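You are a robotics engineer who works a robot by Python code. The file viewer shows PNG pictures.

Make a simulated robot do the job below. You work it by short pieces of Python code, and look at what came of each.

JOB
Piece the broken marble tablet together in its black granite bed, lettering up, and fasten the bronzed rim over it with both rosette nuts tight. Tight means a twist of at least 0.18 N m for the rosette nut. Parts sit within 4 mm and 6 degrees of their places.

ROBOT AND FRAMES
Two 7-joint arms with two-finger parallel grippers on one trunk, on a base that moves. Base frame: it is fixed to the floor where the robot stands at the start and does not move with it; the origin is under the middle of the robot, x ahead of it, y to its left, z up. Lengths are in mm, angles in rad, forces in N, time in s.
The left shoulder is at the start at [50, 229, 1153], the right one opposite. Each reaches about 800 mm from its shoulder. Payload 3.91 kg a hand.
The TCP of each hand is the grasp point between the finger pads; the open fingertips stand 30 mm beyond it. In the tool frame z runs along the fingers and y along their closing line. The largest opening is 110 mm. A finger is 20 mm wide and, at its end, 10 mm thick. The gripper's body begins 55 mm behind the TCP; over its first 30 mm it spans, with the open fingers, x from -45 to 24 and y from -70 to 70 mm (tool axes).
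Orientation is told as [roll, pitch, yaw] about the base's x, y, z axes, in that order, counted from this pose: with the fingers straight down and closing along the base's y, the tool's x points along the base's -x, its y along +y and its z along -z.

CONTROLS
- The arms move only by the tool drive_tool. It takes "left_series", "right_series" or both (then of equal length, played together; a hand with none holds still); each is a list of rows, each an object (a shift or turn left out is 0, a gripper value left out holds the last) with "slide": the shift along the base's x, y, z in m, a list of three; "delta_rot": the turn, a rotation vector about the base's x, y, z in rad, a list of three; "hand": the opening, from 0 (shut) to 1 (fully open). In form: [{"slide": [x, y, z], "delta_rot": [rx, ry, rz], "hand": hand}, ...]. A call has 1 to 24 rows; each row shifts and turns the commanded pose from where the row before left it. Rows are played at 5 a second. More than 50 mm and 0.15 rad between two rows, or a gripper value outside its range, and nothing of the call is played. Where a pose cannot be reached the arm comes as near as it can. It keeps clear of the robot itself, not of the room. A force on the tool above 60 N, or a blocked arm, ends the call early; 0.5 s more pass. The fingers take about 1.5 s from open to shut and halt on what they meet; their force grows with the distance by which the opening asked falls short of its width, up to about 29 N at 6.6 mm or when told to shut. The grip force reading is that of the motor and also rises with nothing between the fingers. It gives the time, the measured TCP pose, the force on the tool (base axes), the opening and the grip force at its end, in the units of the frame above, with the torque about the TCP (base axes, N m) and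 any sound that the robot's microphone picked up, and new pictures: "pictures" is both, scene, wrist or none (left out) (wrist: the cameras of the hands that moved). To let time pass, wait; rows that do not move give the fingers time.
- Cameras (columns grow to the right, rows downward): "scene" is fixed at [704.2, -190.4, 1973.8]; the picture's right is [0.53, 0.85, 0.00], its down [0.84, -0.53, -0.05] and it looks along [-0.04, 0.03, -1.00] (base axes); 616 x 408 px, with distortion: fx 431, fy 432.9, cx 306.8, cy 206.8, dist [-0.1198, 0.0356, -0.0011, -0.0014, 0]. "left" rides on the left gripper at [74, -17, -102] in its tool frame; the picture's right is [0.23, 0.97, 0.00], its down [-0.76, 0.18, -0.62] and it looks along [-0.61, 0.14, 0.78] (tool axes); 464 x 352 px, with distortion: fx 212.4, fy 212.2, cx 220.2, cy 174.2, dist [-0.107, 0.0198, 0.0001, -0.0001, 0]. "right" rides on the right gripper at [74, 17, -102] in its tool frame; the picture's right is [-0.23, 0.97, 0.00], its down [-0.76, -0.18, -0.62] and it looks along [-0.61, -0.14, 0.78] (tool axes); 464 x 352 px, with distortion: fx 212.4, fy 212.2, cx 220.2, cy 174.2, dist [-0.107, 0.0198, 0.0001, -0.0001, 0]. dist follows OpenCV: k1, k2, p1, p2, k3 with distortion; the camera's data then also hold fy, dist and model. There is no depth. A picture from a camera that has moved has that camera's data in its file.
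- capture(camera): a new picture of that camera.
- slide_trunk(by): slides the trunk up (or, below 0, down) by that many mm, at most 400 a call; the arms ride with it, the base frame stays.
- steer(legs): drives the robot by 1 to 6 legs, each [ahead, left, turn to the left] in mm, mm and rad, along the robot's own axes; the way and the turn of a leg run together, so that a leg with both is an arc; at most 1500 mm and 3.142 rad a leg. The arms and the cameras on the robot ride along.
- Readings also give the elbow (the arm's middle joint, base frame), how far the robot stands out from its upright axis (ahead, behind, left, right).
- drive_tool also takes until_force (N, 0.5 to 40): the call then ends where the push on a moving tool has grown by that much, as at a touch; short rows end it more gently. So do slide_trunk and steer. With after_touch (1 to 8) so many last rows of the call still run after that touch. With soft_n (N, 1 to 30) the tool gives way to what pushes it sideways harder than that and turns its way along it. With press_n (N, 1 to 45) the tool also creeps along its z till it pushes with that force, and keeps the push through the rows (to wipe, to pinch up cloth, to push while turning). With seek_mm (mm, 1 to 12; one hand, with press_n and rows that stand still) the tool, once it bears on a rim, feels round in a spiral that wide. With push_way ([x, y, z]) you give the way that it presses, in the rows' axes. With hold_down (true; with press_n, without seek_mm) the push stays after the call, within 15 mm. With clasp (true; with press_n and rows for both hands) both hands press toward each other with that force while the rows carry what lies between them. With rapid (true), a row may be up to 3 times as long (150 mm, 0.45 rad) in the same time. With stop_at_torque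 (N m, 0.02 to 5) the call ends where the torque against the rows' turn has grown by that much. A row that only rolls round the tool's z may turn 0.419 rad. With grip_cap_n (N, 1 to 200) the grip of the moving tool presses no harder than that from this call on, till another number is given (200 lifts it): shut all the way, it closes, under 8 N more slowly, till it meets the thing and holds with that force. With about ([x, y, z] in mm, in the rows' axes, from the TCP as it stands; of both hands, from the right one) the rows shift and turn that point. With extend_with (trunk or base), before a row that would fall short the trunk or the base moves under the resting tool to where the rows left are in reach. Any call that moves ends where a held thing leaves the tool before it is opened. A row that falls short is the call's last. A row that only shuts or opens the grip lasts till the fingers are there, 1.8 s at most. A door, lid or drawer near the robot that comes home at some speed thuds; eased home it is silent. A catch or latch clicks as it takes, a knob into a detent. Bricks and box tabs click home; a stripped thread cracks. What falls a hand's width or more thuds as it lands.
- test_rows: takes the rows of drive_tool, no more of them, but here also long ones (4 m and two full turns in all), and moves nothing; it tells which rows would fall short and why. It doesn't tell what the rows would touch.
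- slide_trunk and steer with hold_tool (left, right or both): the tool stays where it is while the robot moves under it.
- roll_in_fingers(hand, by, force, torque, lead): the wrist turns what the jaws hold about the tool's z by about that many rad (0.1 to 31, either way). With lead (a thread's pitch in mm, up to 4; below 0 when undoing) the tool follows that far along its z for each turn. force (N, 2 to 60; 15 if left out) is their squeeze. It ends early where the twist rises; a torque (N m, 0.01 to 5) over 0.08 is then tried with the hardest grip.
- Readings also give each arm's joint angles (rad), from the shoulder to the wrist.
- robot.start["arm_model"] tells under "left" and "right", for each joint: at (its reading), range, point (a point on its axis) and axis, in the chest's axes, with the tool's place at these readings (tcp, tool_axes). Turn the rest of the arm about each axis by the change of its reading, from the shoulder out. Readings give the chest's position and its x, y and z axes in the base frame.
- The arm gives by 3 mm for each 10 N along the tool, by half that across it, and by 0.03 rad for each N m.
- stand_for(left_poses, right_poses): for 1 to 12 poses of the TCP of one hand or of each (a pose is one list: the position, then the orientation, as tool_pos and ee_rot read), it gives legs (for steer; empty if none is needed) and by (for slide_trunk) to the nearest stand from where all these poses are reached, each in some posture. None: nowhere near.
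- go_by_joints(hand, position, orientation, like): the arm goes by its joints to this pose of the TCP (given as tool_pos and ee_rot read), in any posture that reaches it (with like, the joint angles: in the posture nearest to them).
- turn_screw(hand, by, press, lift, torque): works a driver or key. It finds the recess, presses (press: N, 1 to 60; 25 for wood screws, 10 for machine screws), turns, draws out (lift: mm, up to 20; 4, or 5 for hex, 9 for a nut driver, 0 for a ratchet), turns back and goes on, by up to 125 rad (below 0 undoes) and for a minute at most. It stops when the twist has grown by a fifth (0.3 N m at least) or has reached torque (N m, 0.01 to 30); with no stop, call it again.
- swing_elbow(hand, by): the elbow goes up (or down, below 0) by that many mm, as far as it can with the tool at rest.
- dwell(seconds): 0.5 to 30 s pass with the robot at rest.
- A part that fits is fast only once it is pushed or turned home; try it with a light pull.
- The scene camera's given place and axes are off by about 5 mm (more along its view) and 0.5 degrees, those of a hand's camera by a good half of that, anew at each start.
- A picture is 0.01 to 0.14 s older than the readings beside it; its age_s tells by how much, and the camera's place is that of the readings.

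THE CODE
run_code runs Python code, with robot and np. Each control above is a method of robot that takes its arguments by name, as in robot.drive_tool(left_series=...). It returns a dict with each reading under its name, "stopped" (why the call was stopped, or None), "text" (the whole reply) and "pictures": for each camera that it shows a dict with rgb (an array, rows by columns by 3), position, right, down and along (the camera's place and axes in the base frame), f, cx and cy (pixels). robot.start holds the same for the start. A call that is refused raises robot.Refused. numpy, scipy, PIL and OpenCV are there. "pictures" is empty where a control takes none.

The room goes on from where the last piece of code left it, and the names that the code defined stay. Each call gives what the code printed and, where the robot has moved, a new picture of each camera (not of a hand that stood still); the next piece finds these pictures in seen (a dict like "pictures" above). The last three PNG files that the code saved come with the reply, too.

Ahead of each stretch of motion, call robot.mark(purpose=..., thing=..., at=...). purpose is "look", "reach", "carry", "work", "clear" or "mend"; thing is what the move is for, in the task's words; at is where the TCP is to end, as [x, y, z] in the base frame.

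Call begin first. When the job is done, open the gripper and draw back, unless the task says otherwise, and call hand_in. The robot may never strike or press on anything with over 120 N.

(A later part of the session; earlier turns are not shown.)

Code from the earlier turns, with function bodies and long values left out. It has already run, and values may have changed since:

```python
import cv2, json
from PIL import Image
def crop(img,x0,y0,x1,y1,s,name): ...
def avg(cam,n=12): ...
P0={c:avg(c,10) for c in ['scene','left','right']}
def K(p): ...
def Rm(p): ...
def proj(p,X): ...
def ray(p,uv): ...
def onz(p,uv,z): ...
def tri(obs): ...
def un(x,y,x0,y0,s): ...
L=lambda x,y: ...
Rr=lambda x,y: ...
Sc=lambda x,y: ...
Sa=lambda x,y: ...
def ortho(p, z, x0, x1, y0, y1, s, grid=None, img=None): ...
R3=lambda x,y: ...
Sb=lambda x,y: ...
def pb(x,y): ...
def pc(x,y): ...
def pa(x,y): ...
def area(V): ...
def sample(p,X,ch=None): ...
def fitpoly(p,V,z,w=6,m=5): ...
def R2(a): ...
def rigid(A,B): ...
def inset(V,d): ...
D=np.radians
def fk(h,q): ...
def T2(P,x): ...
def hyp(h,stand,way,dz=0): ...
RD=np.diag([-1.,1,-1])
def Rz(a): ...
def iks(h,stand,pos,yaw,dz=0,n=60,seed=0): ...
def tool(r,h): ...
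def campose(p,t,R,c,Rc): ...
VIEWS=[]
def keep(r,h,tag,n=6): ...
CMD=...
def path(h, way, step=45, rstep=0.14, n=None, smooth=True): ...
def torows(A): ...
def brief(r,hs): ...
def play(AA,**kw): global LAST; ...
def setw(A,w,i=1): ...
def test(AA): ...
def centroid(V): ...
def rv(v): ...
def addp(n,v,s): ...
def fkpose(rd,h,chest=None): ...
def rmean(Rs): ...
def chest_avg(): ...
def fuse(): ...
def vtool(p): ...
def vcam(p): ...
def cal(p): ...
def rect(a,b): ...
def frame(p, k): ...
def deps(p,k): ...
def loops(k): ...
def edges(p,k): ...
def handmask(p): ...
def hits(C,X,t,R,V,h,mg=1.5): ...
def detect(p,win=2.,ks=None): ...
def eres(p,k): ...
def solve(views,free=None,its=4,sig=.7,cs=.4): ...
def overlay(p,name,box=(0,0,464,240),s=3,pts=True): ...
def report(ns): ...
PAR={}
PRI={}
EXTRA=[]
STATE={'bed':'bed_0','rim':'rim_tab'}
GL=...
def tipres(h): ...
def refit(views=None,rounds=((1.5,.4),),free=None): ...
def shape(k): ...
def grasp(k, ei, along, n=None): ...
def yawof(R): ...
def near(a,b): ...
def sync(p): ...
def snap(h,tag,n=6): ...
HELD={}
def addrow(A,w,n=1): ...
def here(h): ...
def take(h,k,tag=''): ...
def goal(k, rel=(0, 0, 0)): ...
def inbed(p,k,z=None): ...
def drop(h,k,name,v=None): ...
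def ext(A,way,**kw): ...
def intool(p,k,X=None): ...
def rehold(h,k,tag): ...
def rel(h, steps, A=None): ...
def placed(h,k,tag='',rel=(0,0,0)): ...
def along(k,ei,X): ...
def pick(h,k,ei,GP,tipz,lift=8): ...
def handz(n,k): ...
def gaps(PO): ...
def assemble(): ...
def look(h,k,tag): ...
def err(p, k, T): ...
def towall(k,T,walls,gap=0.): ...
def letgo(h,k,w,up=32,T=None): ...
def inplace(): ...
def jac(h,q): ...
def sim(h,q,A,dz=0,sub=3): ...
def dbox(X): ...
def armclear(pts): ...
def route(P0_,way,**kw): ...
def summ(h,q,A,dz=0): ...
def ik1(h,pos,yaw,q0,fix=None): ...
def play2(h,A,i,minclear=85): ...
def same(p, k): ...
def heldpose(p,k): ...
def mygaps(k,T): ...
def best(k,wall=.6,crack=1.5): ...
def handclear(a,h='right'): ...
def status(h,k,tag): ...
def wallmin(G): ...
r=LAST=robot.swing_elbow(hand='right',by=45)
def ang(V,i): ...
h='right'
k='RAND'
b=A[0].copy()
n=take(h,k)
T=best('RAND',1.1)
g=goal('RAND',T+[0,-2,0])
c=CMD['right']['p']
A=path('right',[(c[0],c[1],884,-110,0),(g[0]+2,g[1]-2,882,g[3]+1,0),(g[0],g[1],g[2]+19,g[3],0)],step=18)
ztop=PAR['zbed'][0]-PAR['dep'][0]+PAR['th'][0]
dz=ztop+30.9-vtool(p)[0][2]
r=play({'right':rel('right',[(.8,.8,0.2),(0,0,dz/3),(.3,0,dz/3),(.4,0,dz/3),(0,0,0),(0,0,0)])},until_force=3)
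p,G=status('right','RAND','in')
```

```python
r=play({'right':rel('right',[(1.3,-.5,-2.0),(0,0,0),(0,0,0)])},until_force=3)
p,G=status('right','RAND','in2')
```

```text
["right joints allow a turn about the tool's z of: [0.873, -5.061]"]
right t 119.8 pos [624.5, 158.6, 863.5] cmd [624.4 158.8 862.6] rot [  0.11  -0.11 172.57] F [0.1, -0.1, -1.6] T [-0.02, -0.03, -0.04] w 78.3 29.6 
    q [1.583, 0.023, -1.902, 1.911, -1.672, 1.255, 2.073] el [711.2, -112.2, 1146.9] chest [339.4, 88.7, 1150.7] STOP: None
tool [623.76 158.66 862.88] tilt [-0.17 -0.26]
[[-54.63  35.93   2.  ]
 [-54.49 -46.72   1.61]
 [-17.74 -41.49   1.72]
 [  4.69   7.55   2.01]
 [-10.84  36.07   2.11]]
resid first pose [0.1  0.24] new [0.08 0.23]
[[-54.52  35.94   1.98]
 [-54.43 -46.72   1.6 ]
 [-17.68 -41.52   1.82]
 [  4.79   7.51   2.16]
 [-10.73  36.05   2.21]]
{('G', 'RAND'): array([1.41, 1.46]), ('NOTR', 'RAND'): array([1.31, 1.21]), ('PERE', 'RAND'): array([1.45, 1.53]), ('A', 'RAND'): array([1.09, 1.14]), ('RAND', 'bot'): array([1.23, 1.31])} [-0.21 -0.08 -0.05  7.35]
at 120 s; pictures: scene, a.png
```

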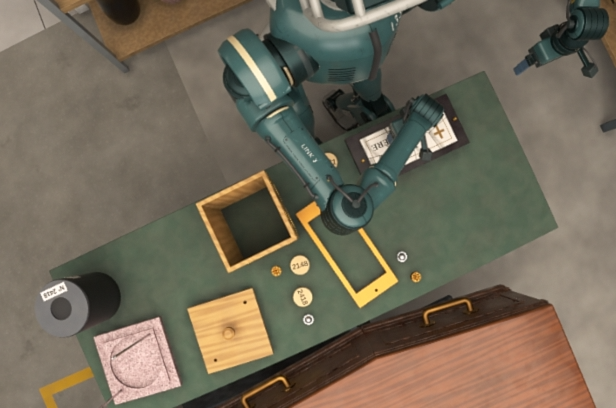

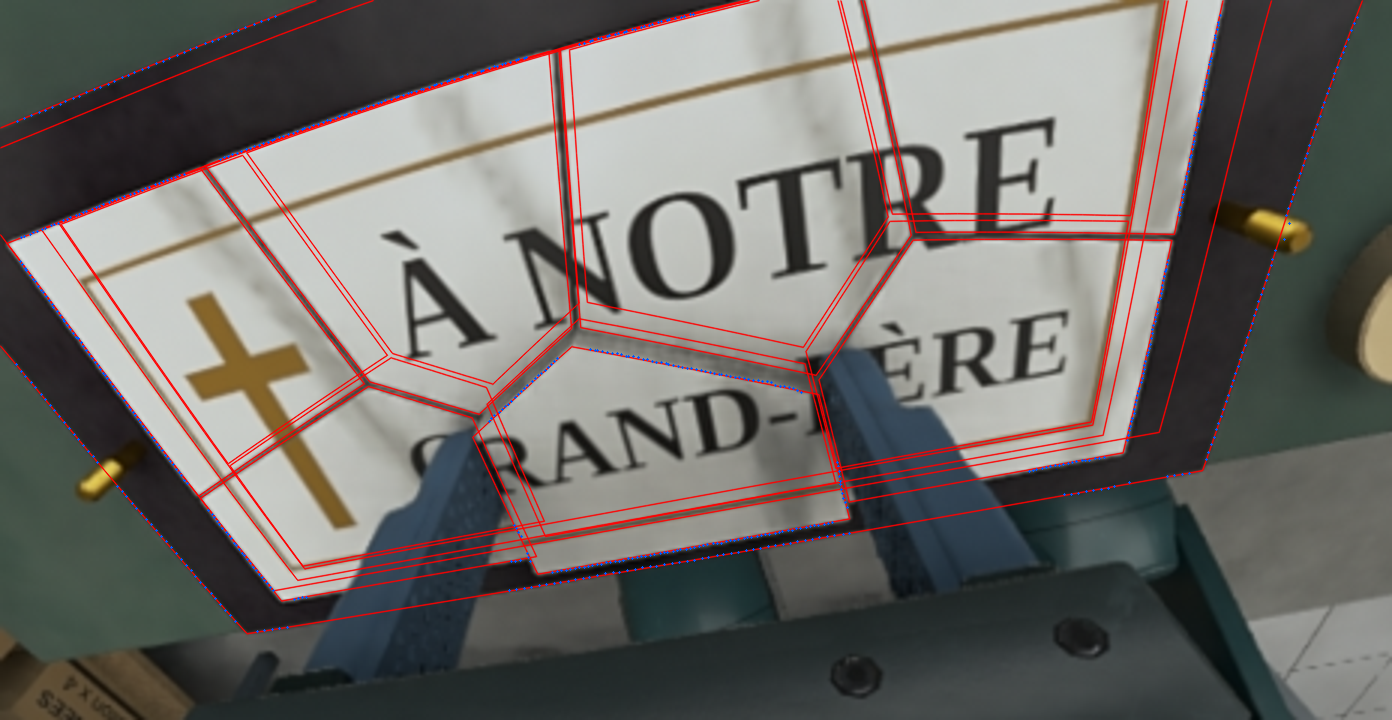

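```python
p=letgo('right','RAND',85,up=24,T=T)
crop(p['rgb'],0,0,464,240,3,'b.png')
pl=snap('left','tablet');crop(pl['rgb'],320,20,464,190,6,'c.png')
```

```text
["right joints allow a turn about the tool's z of: [0.873, -5.061]"]
right t 121.1 pos [623.0, 157.4, 886.2] cmd [624.4 158.8 886.6] rot [  0.11  -0.11 172.57] F [-0.6, 0.2, -0.2] T [0.0, 0.0, 0.0] w 85.6 0.2 
    q [1.644, 0.031, -1.878, 1.937, -1.611, 1.262, 2.073] el [709.4, -116.8, 1169.3] chest [339.8, 88.7, 1152.0] STOP: None
[[-54.18  35.95  -5.4 ]
 [-54.25 -46.7   -5.4 ]
 [-17.5  -41.57  -5.4 ]
 [  5.07   7.43  -5.4 ]
 [-10.4   35.97  -5.4 ]]
{('cross', 'left'): array([0.36, 0.35]), ('cross', 'top'): array([0.45, 0.37]), ('G', 'bot'): array([1.23, 1.18]), ('G', 'RAND'): array([1.4 , 1.54]), ('G', 'cross'): array([0.98, 0.75]), ('G', 'left'): array([0.43, 0.11]), ('NOTR', 'RAND'): array([1.03, 1.03]), ('NOTR', 'PERE'): array([1.22, 0.93]), ('NOTR', 'RE'): array([1.01, 0.47]), ('NOTR', 'top'): array([0.37, 0.52]), ('RAND', 'bot'): array([1.56, 1.49]), ('PERE', 'bot'): array([0.95, 1.12]), ('PERE', 'right'): array([0.55, 0.77]), ('PERE', 'RE'): array([1.26, 1.54]), ('PERE', 'RAND'): array([1.36, 1.52]), ('RE', 'right'): array([0.48, 0.79]), ('RE', 'top'): array([0.18, 0.51]), ('A', 'cross'): array([1.16, 1.49]), ('A', 'G'): array([1.32, 1.51]), ('A', 'RAND'): array([0.85, 0.94]), ('A', 'NOTR'): array([1.97, 1.76]), ('A', 'top'): array([0.23, 0.26])}
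at 121 s; pictures: scene, right, a.png, b.png, c.png
```

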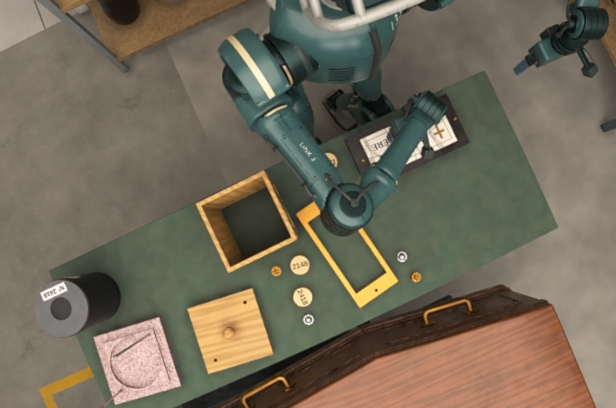

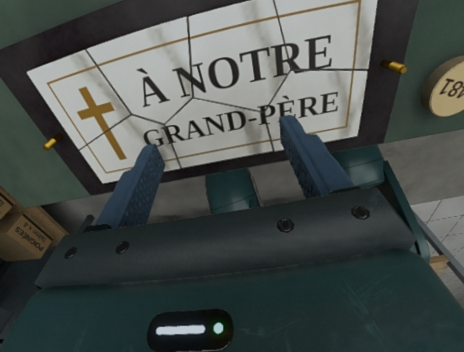

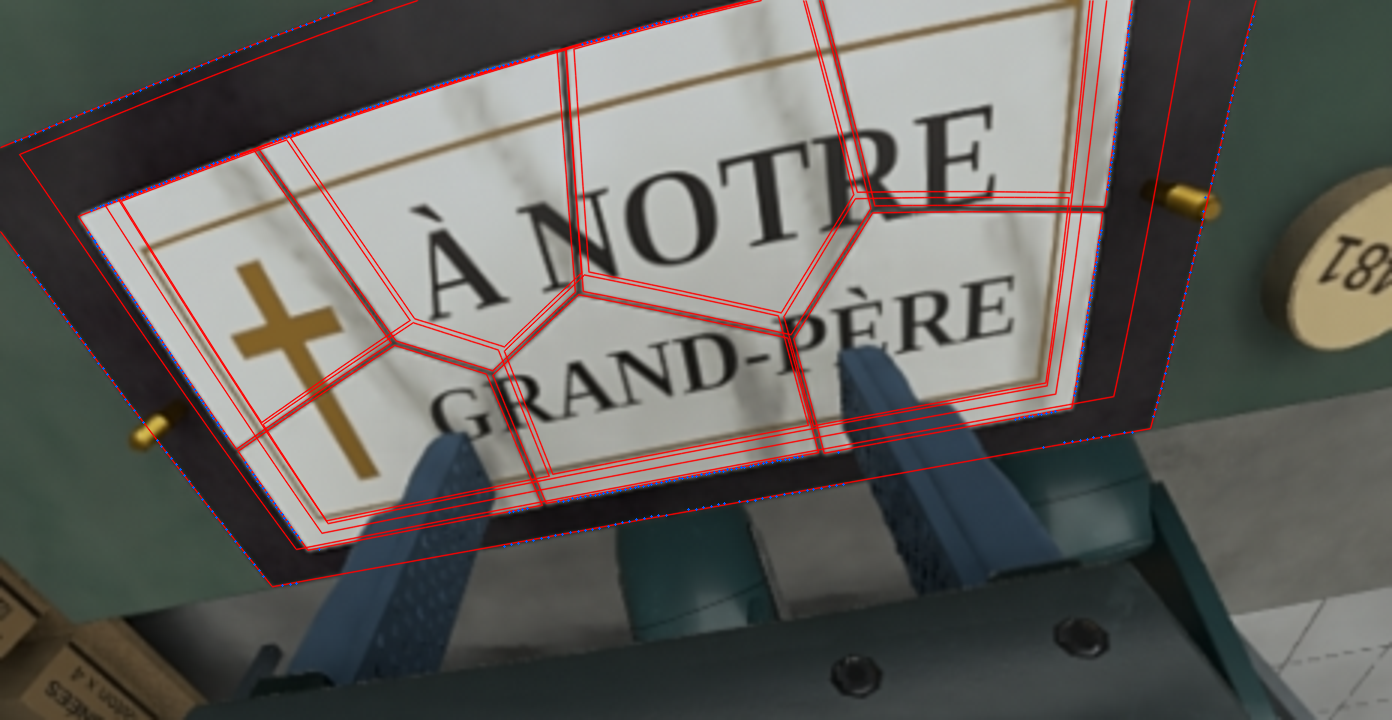

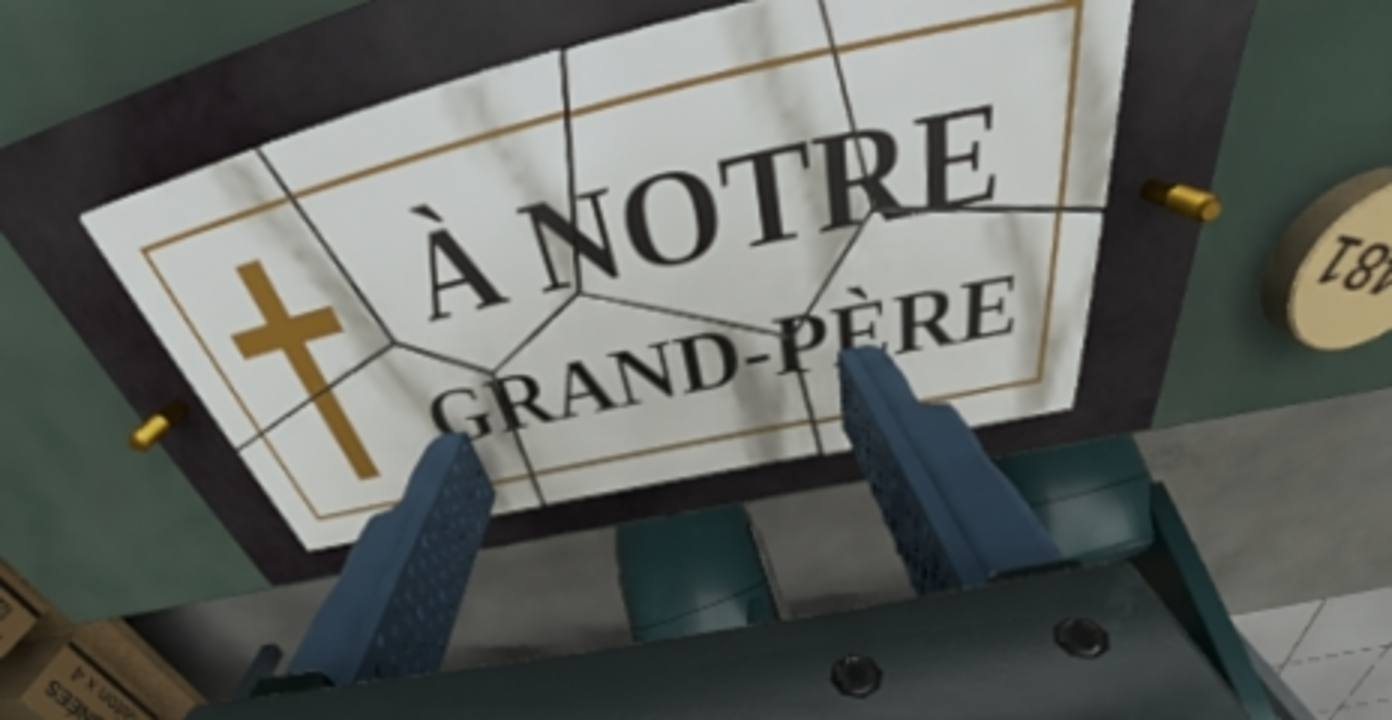

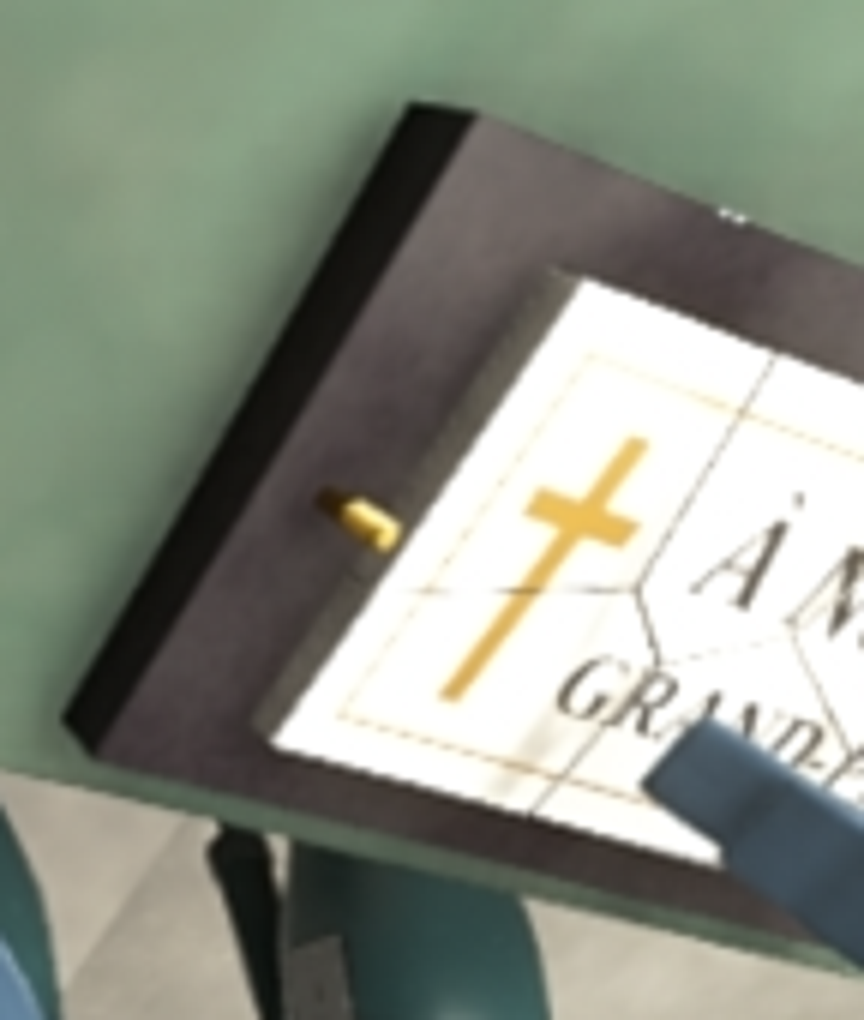

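```python
def view(tag,h=None): return [v for v in VIEWS if v['tag']==tag and (h is None or v['h']==h)][-1]
print([(v['h'][0],v['tag']) for v in VIEWS])
def bedpt(x,y,z): b=PAR[STATE['bed']];return np.r_[R2(b[0])@[x,y]+b[1:3],PAR['zbed'][0]+z]
def circ(c,r,n=40): a=np.linspace(0,2*np.pi,n);return np.array(c)+np.c_[r*np.cos(a),r*np.sin(a),0*a]
def tile(p,X,curves,half=16,size=320):
    q=cal(p);c=proj(q,X)[0];s=size/(2*half);M=np.array([[s,0,size/2-s*c[0]],[0,s,size/2-s*c[1]]])
    im=cv2.warpAffine(p['rgb'],M,(size,size),flags=cv2.INTER_CUBIC)
    for C in curves: cv2.polylines(im,[((proj(q,C)@M[:,:2].T+M[:,2])*8).astype(np.int32)],False,(0,255,255),1,cv2.LINE_AA,3)
    cv2.putText(im,p['tag'],(3,14),0,.5,(255,80,80),1);return im
def grid(ts,n):
    ts=ts+[np.zeros_like(ts[0])]*(-len(ts)%n);return np.vstack([np.hstack(ts[i:i+n]) for i in range(0,len(ts),n)])
u3=lambda tag,x,y:(cal(view(tag)),un(x,y,0,0,3))
XR,e=tri([u3('inPERE',928,257),u3('overPERE',898,213),u3('in2RAND',1298,237),u3('inNOTR',1100,569),u3('after_PERE',872,218)]);print(XR,e)
XL,e=tri([u3('inG',372,292),u3('after_G',434,245),u3('in2RAND',86,492),u3('overNOTR',25,512)]);print(XL,e)
tb,Rb=frame(p,'bed');print((XR-tb)@Rb,(XL-tb)@Rb)
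sy,sh=138,24
ts=[]
for s_,tags in((-1,['inPERE','in2RAND','inNOTR','after_RE']),(1,['inG','after_G','in2RAND','tablet'])):
    for tg in tags: ts.append(tile(view(tg),bedpt(0,s_*sy,12),[circ(bedpt(0,s_*sy,0),3),circ(bedpt(0,s_*sy,sh),3)],20))
Image.fromarray(grid(ts,4)).save('a.png')
def rimpt(p,X): t,R=frame(p,'rim');return np.array(X,float)@R.T+t
ts=[]
for s_,vs in((-1,[view('hover_RAND'),view('lift_RAND'),view('via_RE'),view('walk2','left')]),(1,[view('walk1','right'),view('walk2','right'),view('start','left'),view('start','scene')])):
    for v in vs: ts.append(tile(v,rimpt(v,[0,s_*sy,0]),[circ(rimpt(v,[0,s_*sy,0]),4)],10))
Image.fromarray(grid(ts,4)).save('b.png')
v=view('lift_RAND');a_,b_=PAR['rim_s'][:2]
ts=[tile(v,rimpt(v,[a_,-125,-5]),[rimpt(v,[[a_,-80,-3],[a_,-123,-3],[a_,-123,-13],[a_,-b_,-13],[a_,-b_,0]])],45,640) for v in (view('lift_RAND'),view('hover_RAND'))]
Image.fromarray(grid(ts,2)).save('c.png');report(GL)
```

```text
[('l', 'start'), ('r', 'start'), ('l', 'walk1'), ('r', 'walk1'), ('l', 'walk2'), ('r', 'walk2'), ('l', 'hover_cross'), ('s', 'start'), ('l', 'at_cross'), ('l', 'grip_cross'), ('l', 'over_cross'), ('l', 'at_cross2'), ('l', 'lift_cross2'), ('l', 'over_cross'), ('l', 'in_cross'), ('l', 'after_cross'), ('l', 'hover_NOTR'), ('l', 'lift_NOTR'), ('l', 'overNOTR'), ('l', 'inNOTR'), ('l', 'after_NOTR'), ('l', 'hover_G'), ('r', 'toA'), ('r', 'hover_A'), ('r', 'lift_A'), ('r', 'overA'), ('r', 'lowA'), ('r', 'inA'), ('r', 'after_A'), ('r', 'hover_RE'), ('l', 'lift_G'), ('l', 'overG'), ('l', 'nearG'), ('l', 'inG'), ('l', 'after_G'), ('l', 'park'), ('r', 'lift_RE'), ('r', 'via_RE'), ('r', 'overRE'), ('r', 'nearRE'), ('r', 'inRE'), ('r', 'after_RE'), ('r', 'hover_PERE'), ('r', 'lift_PERE'), ('r', 'overPERE'), ('r', 'nearPERE'), ('r', 'inPERE'), ('r',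 'after_PERE'), ('r', 'hover_RAND'), ('r', 'at_RAND'), ('r', 'lift_RAND'), ('r', 'overRAND'), ('r', 'inRAND'), ('r', 'in2RAND'), ('r', 'after_RAND'), ('l', 'tablet')]
[626.89  22.62 843.47] [array([-0.2, -0.7]), array([ 0.3, -0.3]), array([0.1, 0.7]), array([-0.6,  0.2]), array([ 0.3, -0.3])]
[664.54 295.88 843.58] [array([ 0.7, -0.6]), array([-0.5,  0.2]), array([-0. ,  0.1]), array([0. , 0.1])]
[   0.06 -138.26   22.15] [  0.39 137.59  22.26]
cam_left [76.252, -16.837, -101.848, -0.002, 0.002, -0.005] +- [0.101, 0.102, 0.152, 0.0, 0.0, 0.0]
cam_right [73.344, 18.325, -100.68, 0.003, 0.002, 0.001] +- [0.097, 0.092, 0.154, 0.0, 0.0, 0.0]
cam_scene [-3.455, -0.34, -4.481, 0.008, 0.001, 0.002] +- [3.583, 2.203, 0.844, 0.002, 0.003, 0.001]
bias_left [0.273, 0.459, 0.203] +- [0.038, 0.042, 0.085]
bias_right [0.246, 0.227, 0.238] +- [0.04, 0.042, 0.078]
bias_scene [0.239, 0.1, 0.202] +- [0.085, 0.25, 0.075]
ztab [799.879] +- [0.157]
th [15.775] +- [0.049]
zbed [821.323] +- [0.15]
dep [5.401] +- [0.037]
zrim [813.517] +- [0.19]
bed_s [74.827, 154.819, 55.746, 120.84] +- [0.037, 0.07, 0.035, 0.068]
rim_s [62.78, 152.299, 50.712, 115.523] +- [0.145, 0.141, 0.139, 0.15]
bed_0 [-0.136, 645.536, 159.614] +- [0.0, 0.069, 0.069]
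rim_tab [1.607, 798.942, -134.668] +- [0.001, 0.152, 0.155]
at 121 s; pictures: a.png, b.png, c.png
```

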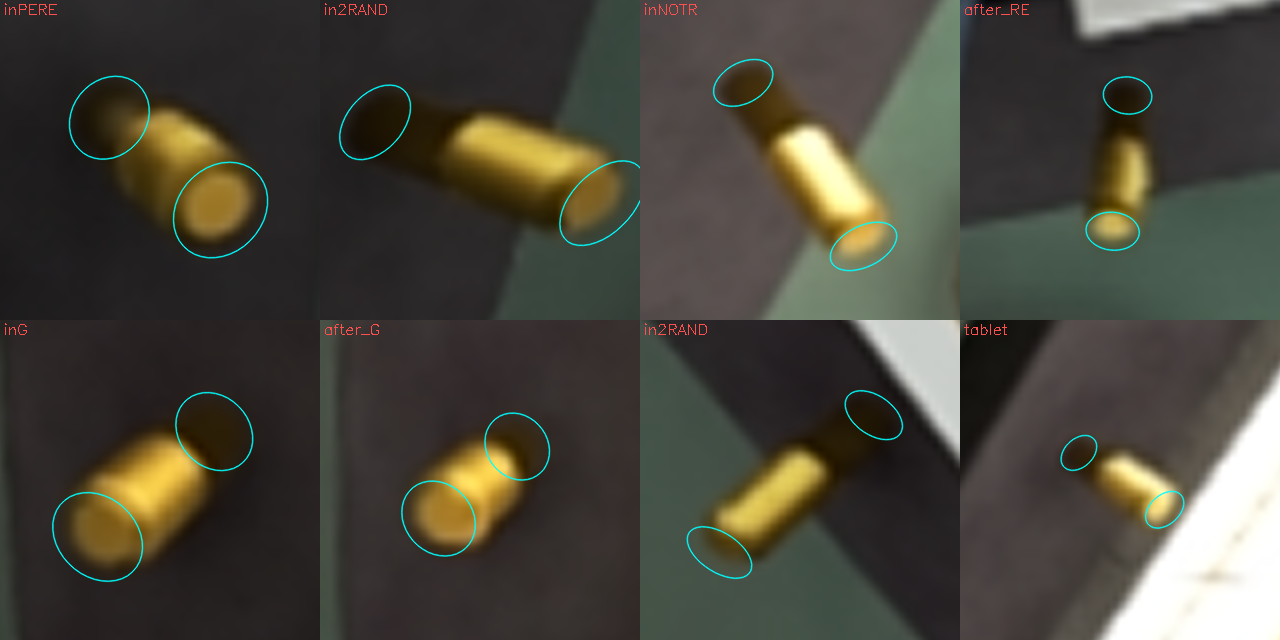

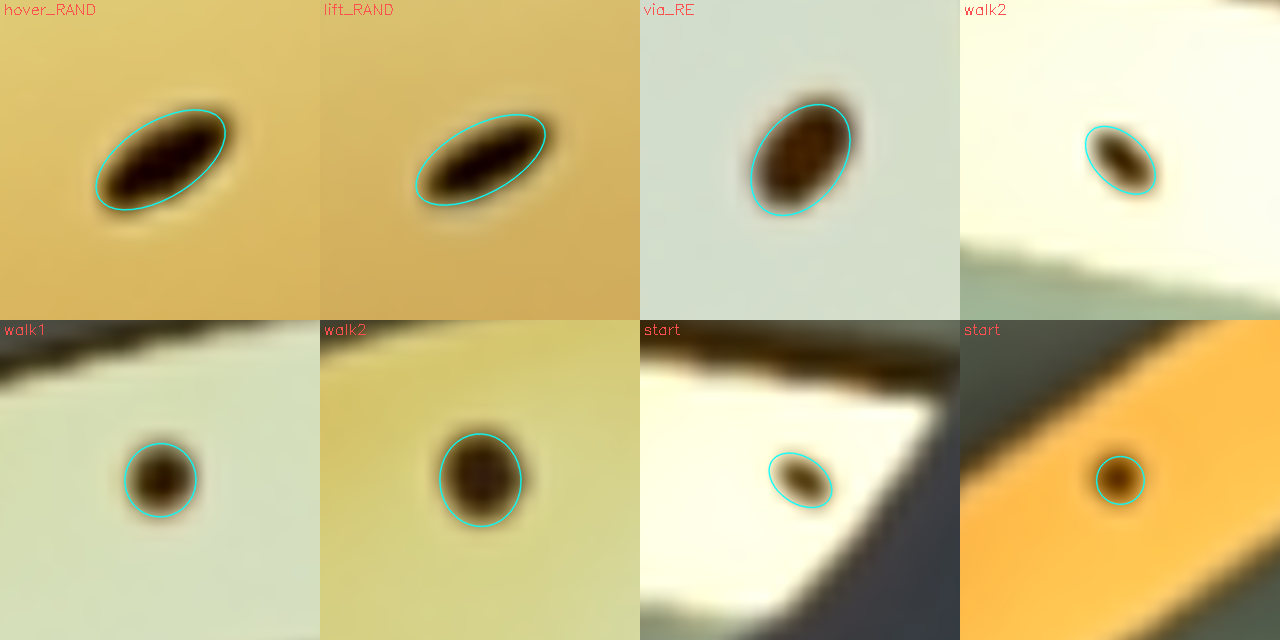

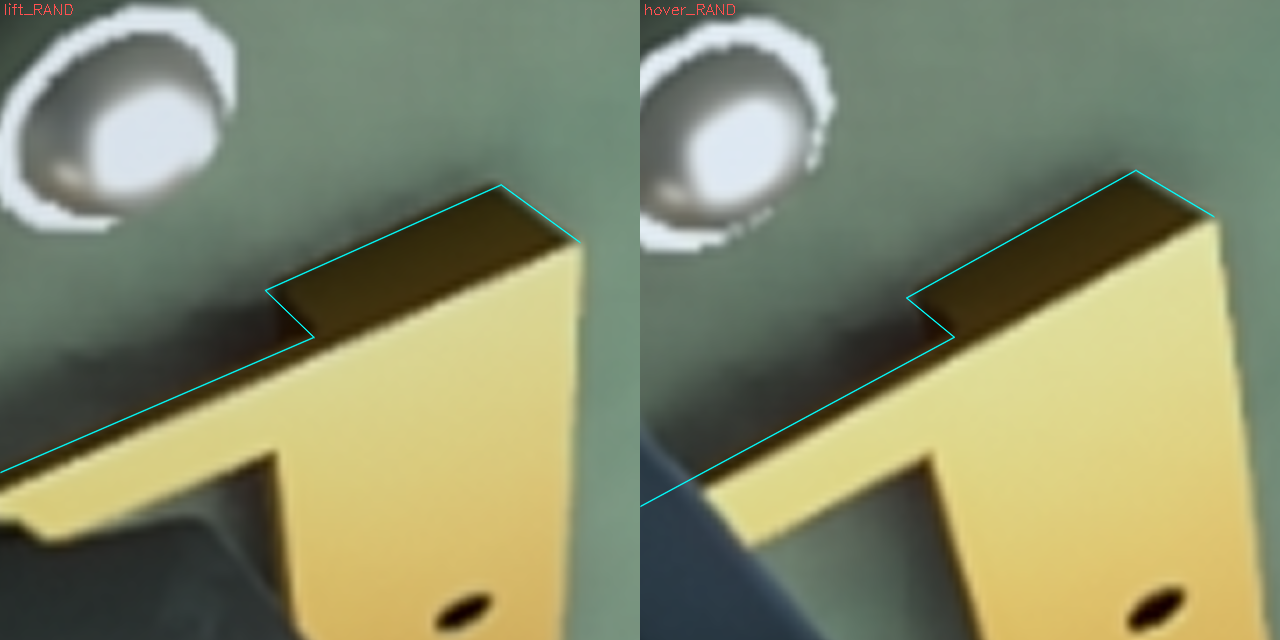

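```python
RIMT=np.array([3,3,3,3.])
def loops(k):
    if k=='bed': s=PAR['bed_s'];return [(rect(*s[:2]),PAR['zbed'][0]-PAR['ztab'][0]),(rect(*s[2:])[::-1],PAR['dep'][0])]
    if k=='rim': s=PAR['rim_s'];return [(rect(*s[:2]),np.array([13.4,3,13.4,3])),(rect(*s[2:])[::-1],RIMT)]
    return [(PAR[k+'_s'].reshape(-1,2),PAR['th'][0])]
rt=PAR['rim_tab'];y=near(np.degrees(rt[0])+90,-178)
A=setw(path('right',[(rt[1]-6,rt[2]+10,888,y,66),(rt[1],rt[2],862,y,66)]),66);test({'right':A})
A2=ext(A,[(rt[1],rt[2],833,y,66)]);q1,s=summ('right',LAST['right_joint angles'],A2);print(s)
pts=sim('right',LAST['right_joint angles'],A2)[-1][1];print(dbox(np.linspace(pts[3],pts[5],11)))
b=PAR['bed_0']
C=route((rt[1],rt[2],840,y,110),[(rt[1],rt[2]+5,895,y,110),(770,0,897,y+18,110),(b[1]+2,b[2]-3,895,-98.5,110),(b[1],b[2],882,-97.8,110)],step=20,rstep=.08)
print(len(C),summ('right',q1,C)[1])
Vr=rect(63,152.5);Vr=np.vstack([np.linspace(Vr[i],Vr[(i+1)%4],20) for i in range(4)])
print([round(dbox(np.c_[Vr@R2(D(a_[3]+90)).T+a_[:2],np.full(80,900)]).min()) for a_ in C])
```

```text
right 8 every row is in reach
err 0 clear 70 hand 55 marg [1.23 0.57 0.49 0.47 1.24 0.76 1.03] maxstep 0.17 end [ 1.63  0.83 -2.07  1.76 -1.62  1.11  0.94] el [ 632. -346. 1156.]
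[151.2  137.88 124.56 111.24  97.92  84.84  74.22  70.02  77.96  95.16 117.64]
24 err 0 clear 89 hand 56 marg [1.22 0.44 0.51 0.59 1.27 0.76 2.03] maxstep 0.05 end [ 1.65  0.04 -1.9   1.87 -1.59  1.24  0.44] el [ 710. -117. 1171.]
[2, 4, 6, 14, 27, 39, 52, 65, 78, 89, 95, 99, 103, 108, 114, 121, 129, 138, 148, 159, 171, 184, 198, 208]
at 121 s; pictures: scene
```

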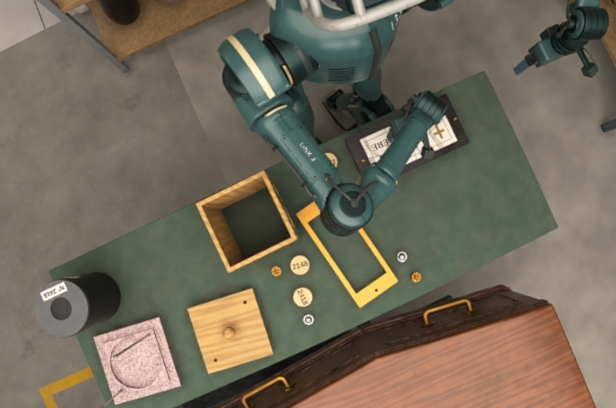

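```python
BOX=onz(cal(P0['scene']),[Sb(1111,316)[1],Sb(978,41)[1],Sb(703,175)[1],Sb(835,452)[1]],1003)[:,:2]
print(summ('right',LAST['right_joint angles'],A2)[1],[round(dbox(np.c_[Vr@R2(D(a_[3]+90)).T+a_[:2],np.full(80,900)]).min()) for a_ in C][:6])
robot.mark(purpose='reach',thing='bronzed rim',at=[rt[1],rt[2],833.5])
r=play({'right':A})
p=snap('right','hover_rim');refit([p],((3,2),(2,1)));refit()
def rimtool(p):
    t,R=frame(p,'rim');tt,Rt=vtool(p);M=Rt@RD;Rl=M.T@R;return M.T@(t-tt),np.degrees(np.arctan2(Rl[1,0],Rl[0,0])),np.degrees(Rl[:2,2])
print(vtool(p)[0],rimtool(p));report(['rim_s','rim_tab','zrim',p['id']]);overlay(p,'a.png')
```

```text
err 0 clear 75 hand 68 marg [1.23 0.57 0.49 0.47 1.24 0.76 1.03] maxstep 0.17 end [ 1.63  0.83 -2.07  1.76 -1.62  1.11  0.94] el [ 632. -346. 1156.] [17, 19, 21, 30, 42, 54]
["right joints allow a turn about the tool's z of: [1.92, -3.84]"]
right t 123.3 pos [798.1, -133.5, 858.1] cmd [ 798.9 -134.7  862. ] rot [   0.06   -0.34 -177.79] F [0.2, 0.3, 0.6] T [0.03, 0.0, -0.02] w 66.6 0.0 
    q [1.682, 0.86, -2.039, 1.801, -1.583, 1.183, 0.93] el [624.6, -353.1, 1161.5] chest [341.3, 89.2, 1148.6] STOP: None
[ 797.65 -135.1   859.61] (array([ -1.69,  -0.54, -45.79]), np.float64(-90.09941294475577), array([0.3 , 0.06]))
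rim_s [63.103, 152.359, 50.52, 115.779] +- [0.122, 0.154, 0.144, 0.231]
rim_tab [1.607, 799.076, -134.555] +- [0.001, 0.159, 0.141]
zrim [813.802] +- [0.187]
v56 [0.228, -0.539, -0.489, -0.0, 0.0, -0.001] +- [0.289, 0.169, 0.213, 0.001, 0.001, 0.001]
at 123 s; pictures: scene, right, a.png
```

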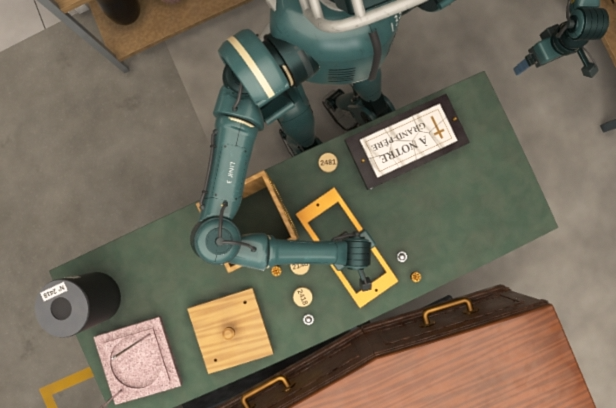

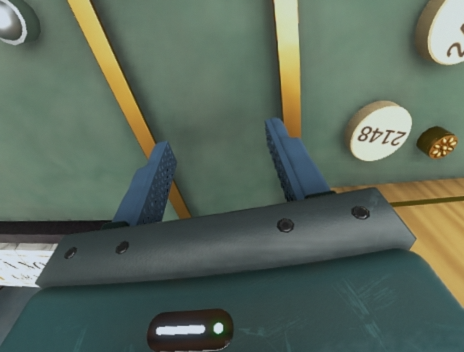

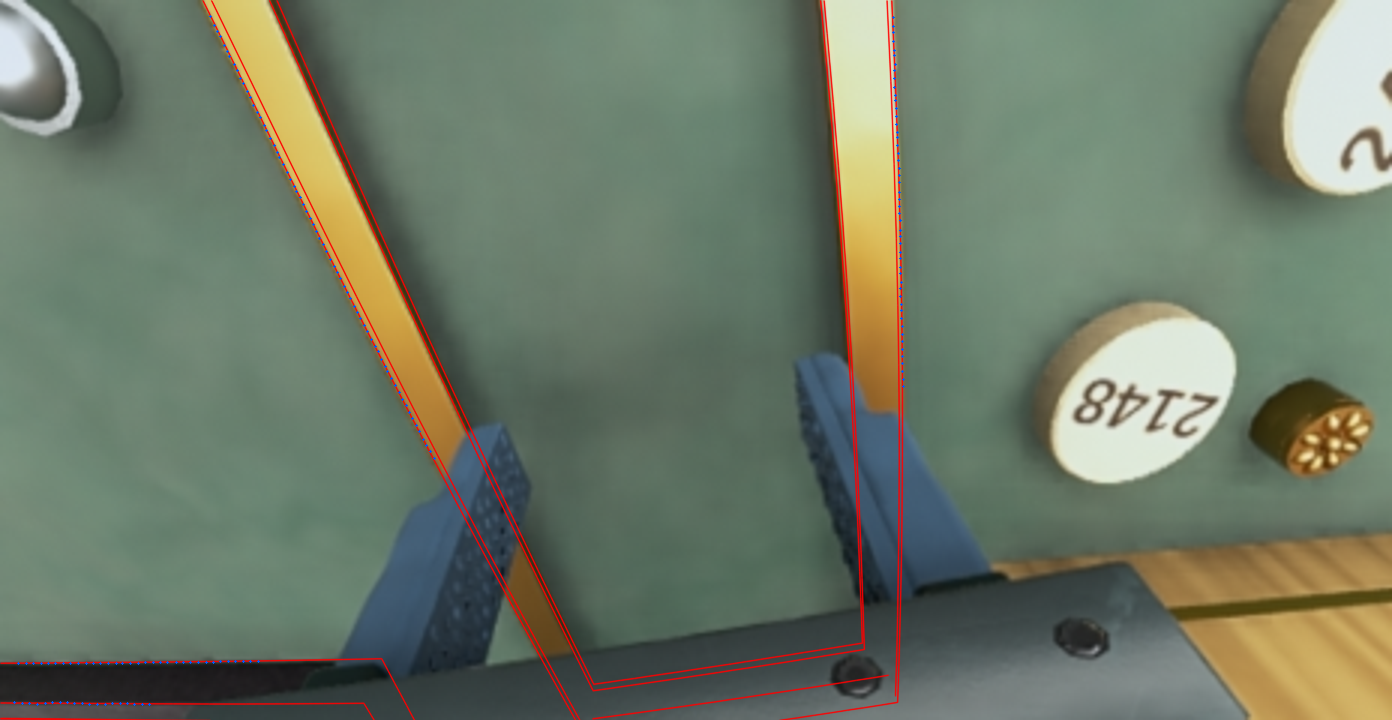

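```python
rt=PAR['rim_tab'];t,R=vtool(p);d=np.r_[rt[1:3],PAR['ztab'][0]+3.5+10]-(t+R@[0,0,20])
A=here('right');b=A[0].copy();b[:3]+=d;b[3]-=.1;m=b.copy();m[2]-=d[2]*.45
r=play({'right':np.vstack([A,m,b])})
p=snap('right','at_rim');refit([p],((3,2),(1.5,.4)));print(vtool(p)[0],p['t'],p['tc'],p['fk'][0],rimtool(p));overlay(p,'b.png')
r=play({'right':addrow(here('right'),95,3)})
p=snap('right','grip_rim');del p['state']['rim'];overlay(dict(p,state=STATE),'a.png')
```

```text
["right joints allow a turn about the tool's z of: [2.094, -3.84]"]
right t 124.0 pos [800.0, -136.1, 833.2] cmd [ 800.5 -134.1  835.8] rot [   0.11   -0.34 -177.9 ] F [0.1, -0.2, -0.4] T [0.03, -0.03, 0.0] w 66.6 0.1 
    q [1.627, 0.838, -2.051, 1.761, -1.614, 1.138, 0.93] el [631.8, -347.6, 1151.6] chest [341.4, 89.0, 1148.6] STOP: None
[ 799.79 -135.05  834.01] [ 800.  -136.1  833.2] [ 798.85 -135.16  833.35] [ 799.52 -135.11  836.9 ] (array([  0.6 ,  -0.49, -20.24]), np.float64(-90.00585800456528), array([0.34, 0.13]))
["right joints allow a turn about the tool's z of: [2.094, -3.84]"]
right t 129.6 pos [799.2, -135.5, 834.0] cmd [ 800.5 -134.1  835.8] rot [  -0.34   -0.06 -177.9 ] F [-0.5, 0.2, -0.5] T [0.04, -0.02, 0.01] w 82.5 0.0 
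    q [1.627, 0.845, -2.047, 1.766, -1.616, 1.133, 0.929] el [628.9, -347.8, 1149.8] chest [341.4, 89.0, 1148.6] STOP: None
at 130 s; pictures: scene, right, b.png, a.png
```

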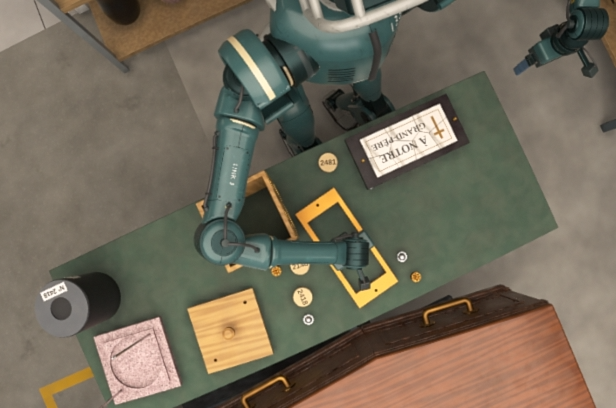

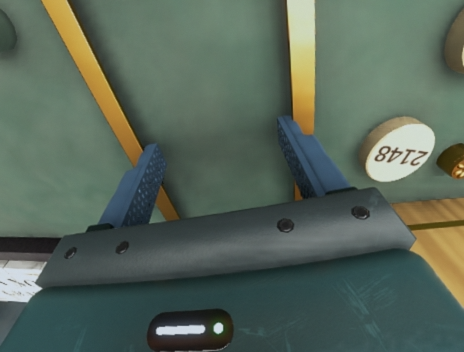

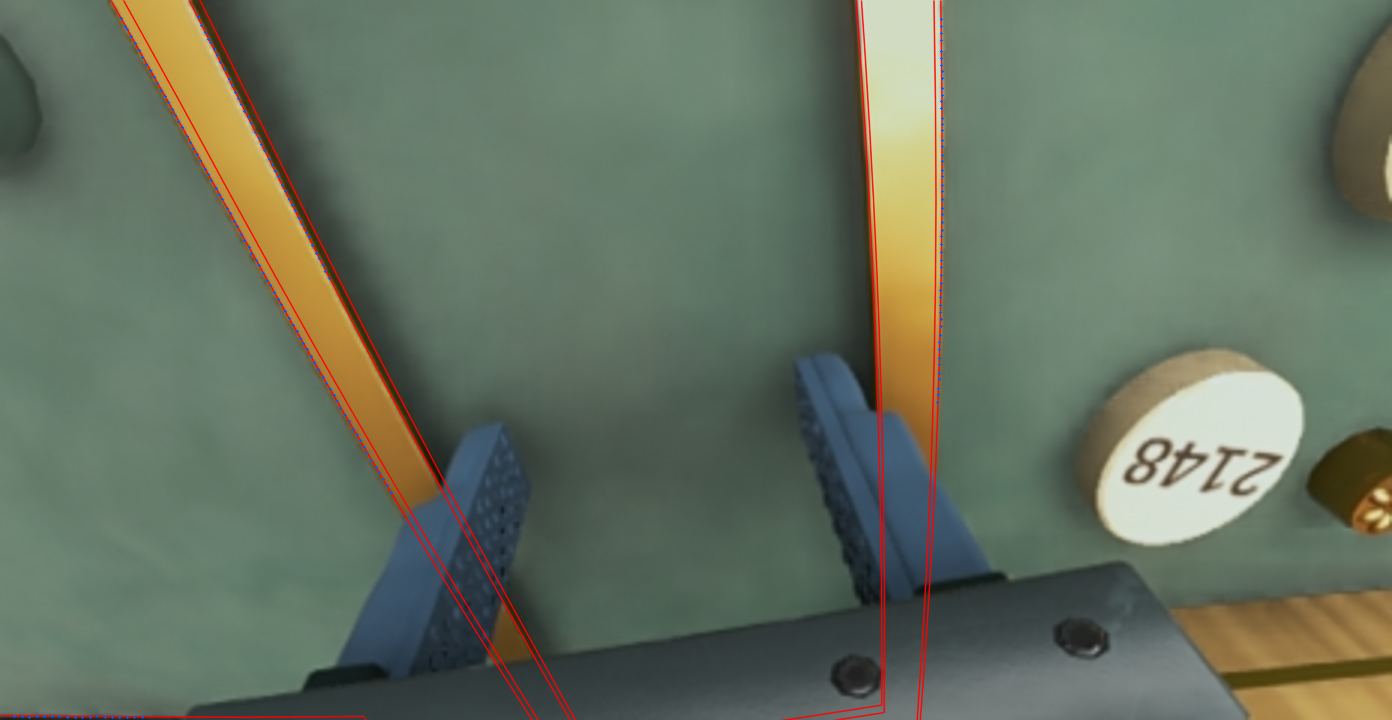

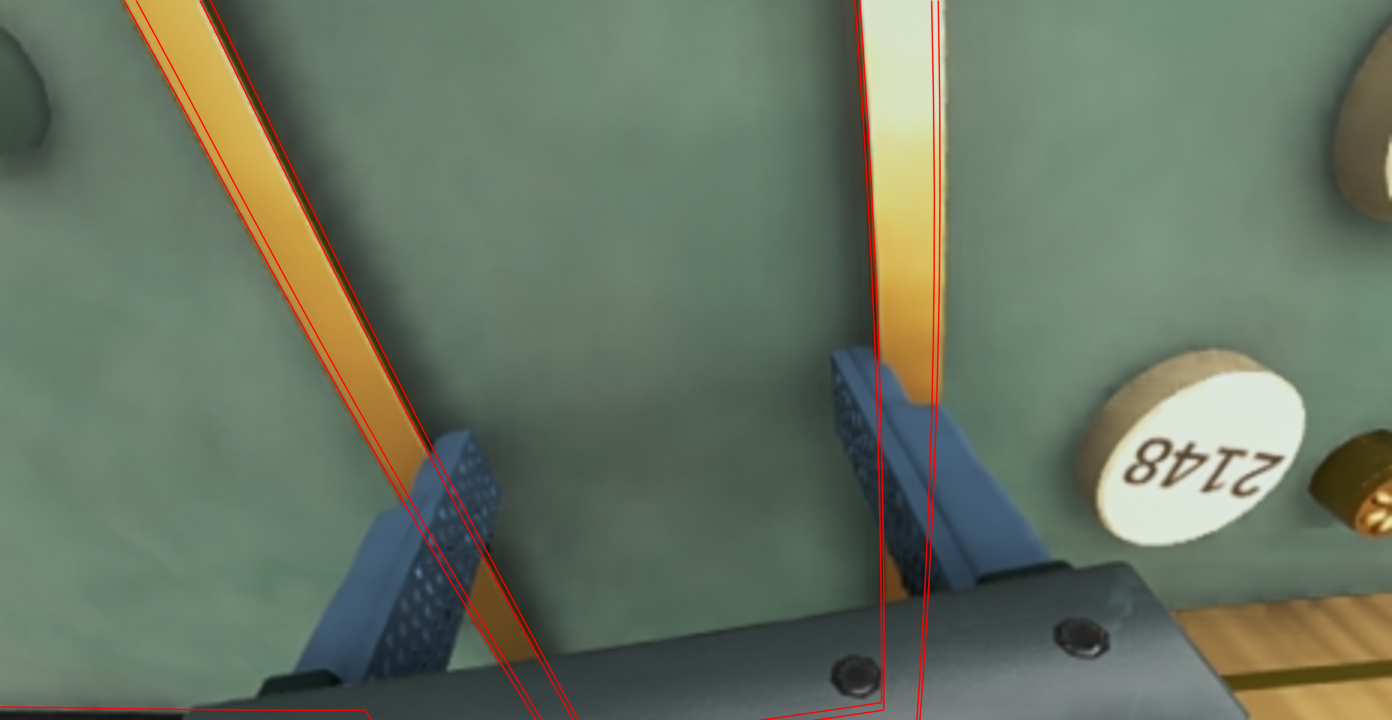

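```python
p0=view('at_rim');o,a,tl=rimtool(p0)
robot.mark(purpose='carry',thing='bronzed rim',at=[645.5,159.6,863])
c=CMD['right']['p'];r=play({'right':path('right',[(c[0],c[1],c[2]+7,CMD['right']['yaw'],95)],n=2)})
addp('rim_hand',np.r_[o,D(a),-D(tl[1]),D(tl[0])],[.3,3,5,.05,.05,.05]);STATE['rim']='rim_hand';HELD['right']='rim'
p=snap('right','lift_rim');refit([p],((5,2),(3,1),(1.5,.4)),free=['rim_hand',p['id']]);report(['rim_hand']);print(vtool(p)[0],rimtool(p));overlay(p,'a.png')
d_=np.abs(p['f32']-view('grip_rim')['f32']).clip(0,85)*3;crop(d_.astype(np.uint8),0,0,464,240,3,'b.png')
```

```text
["right joints allow a turn about the tool's z of: [2.094, -3.84]"]
right t 130.4 pos [800.2, -135.1, 841.0] cmd [ 800.5 -134.1  842.8] rot [  -0.34    0.06 -178.08] F [-0.2, 0.4, -2.4] T [-0.02, 0.0, 0.0] w 82.5 0.1 
    q [1.639, 0.848, -2.042, 1.77, -1.607, 1.147, 0.925] el [626.7, -349.4, 1155.6] chest [341.6, 89.0, 1148.6] STOP: None
rim_hand [0.62, 0.227, -21.297, -1.57, 0.009, 0.003] +- [0.3, 0.235, 0.219, 0.002, 0.007, 0.003]
[ 800.75 -134.97  841.62] (array([  0.62,   0.23, -21.3 ]), np.float64(-89.98202068634079), array([ 0.19, -0.52]))
at 131 s; pictures: scene, right, a.png, b.png
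```

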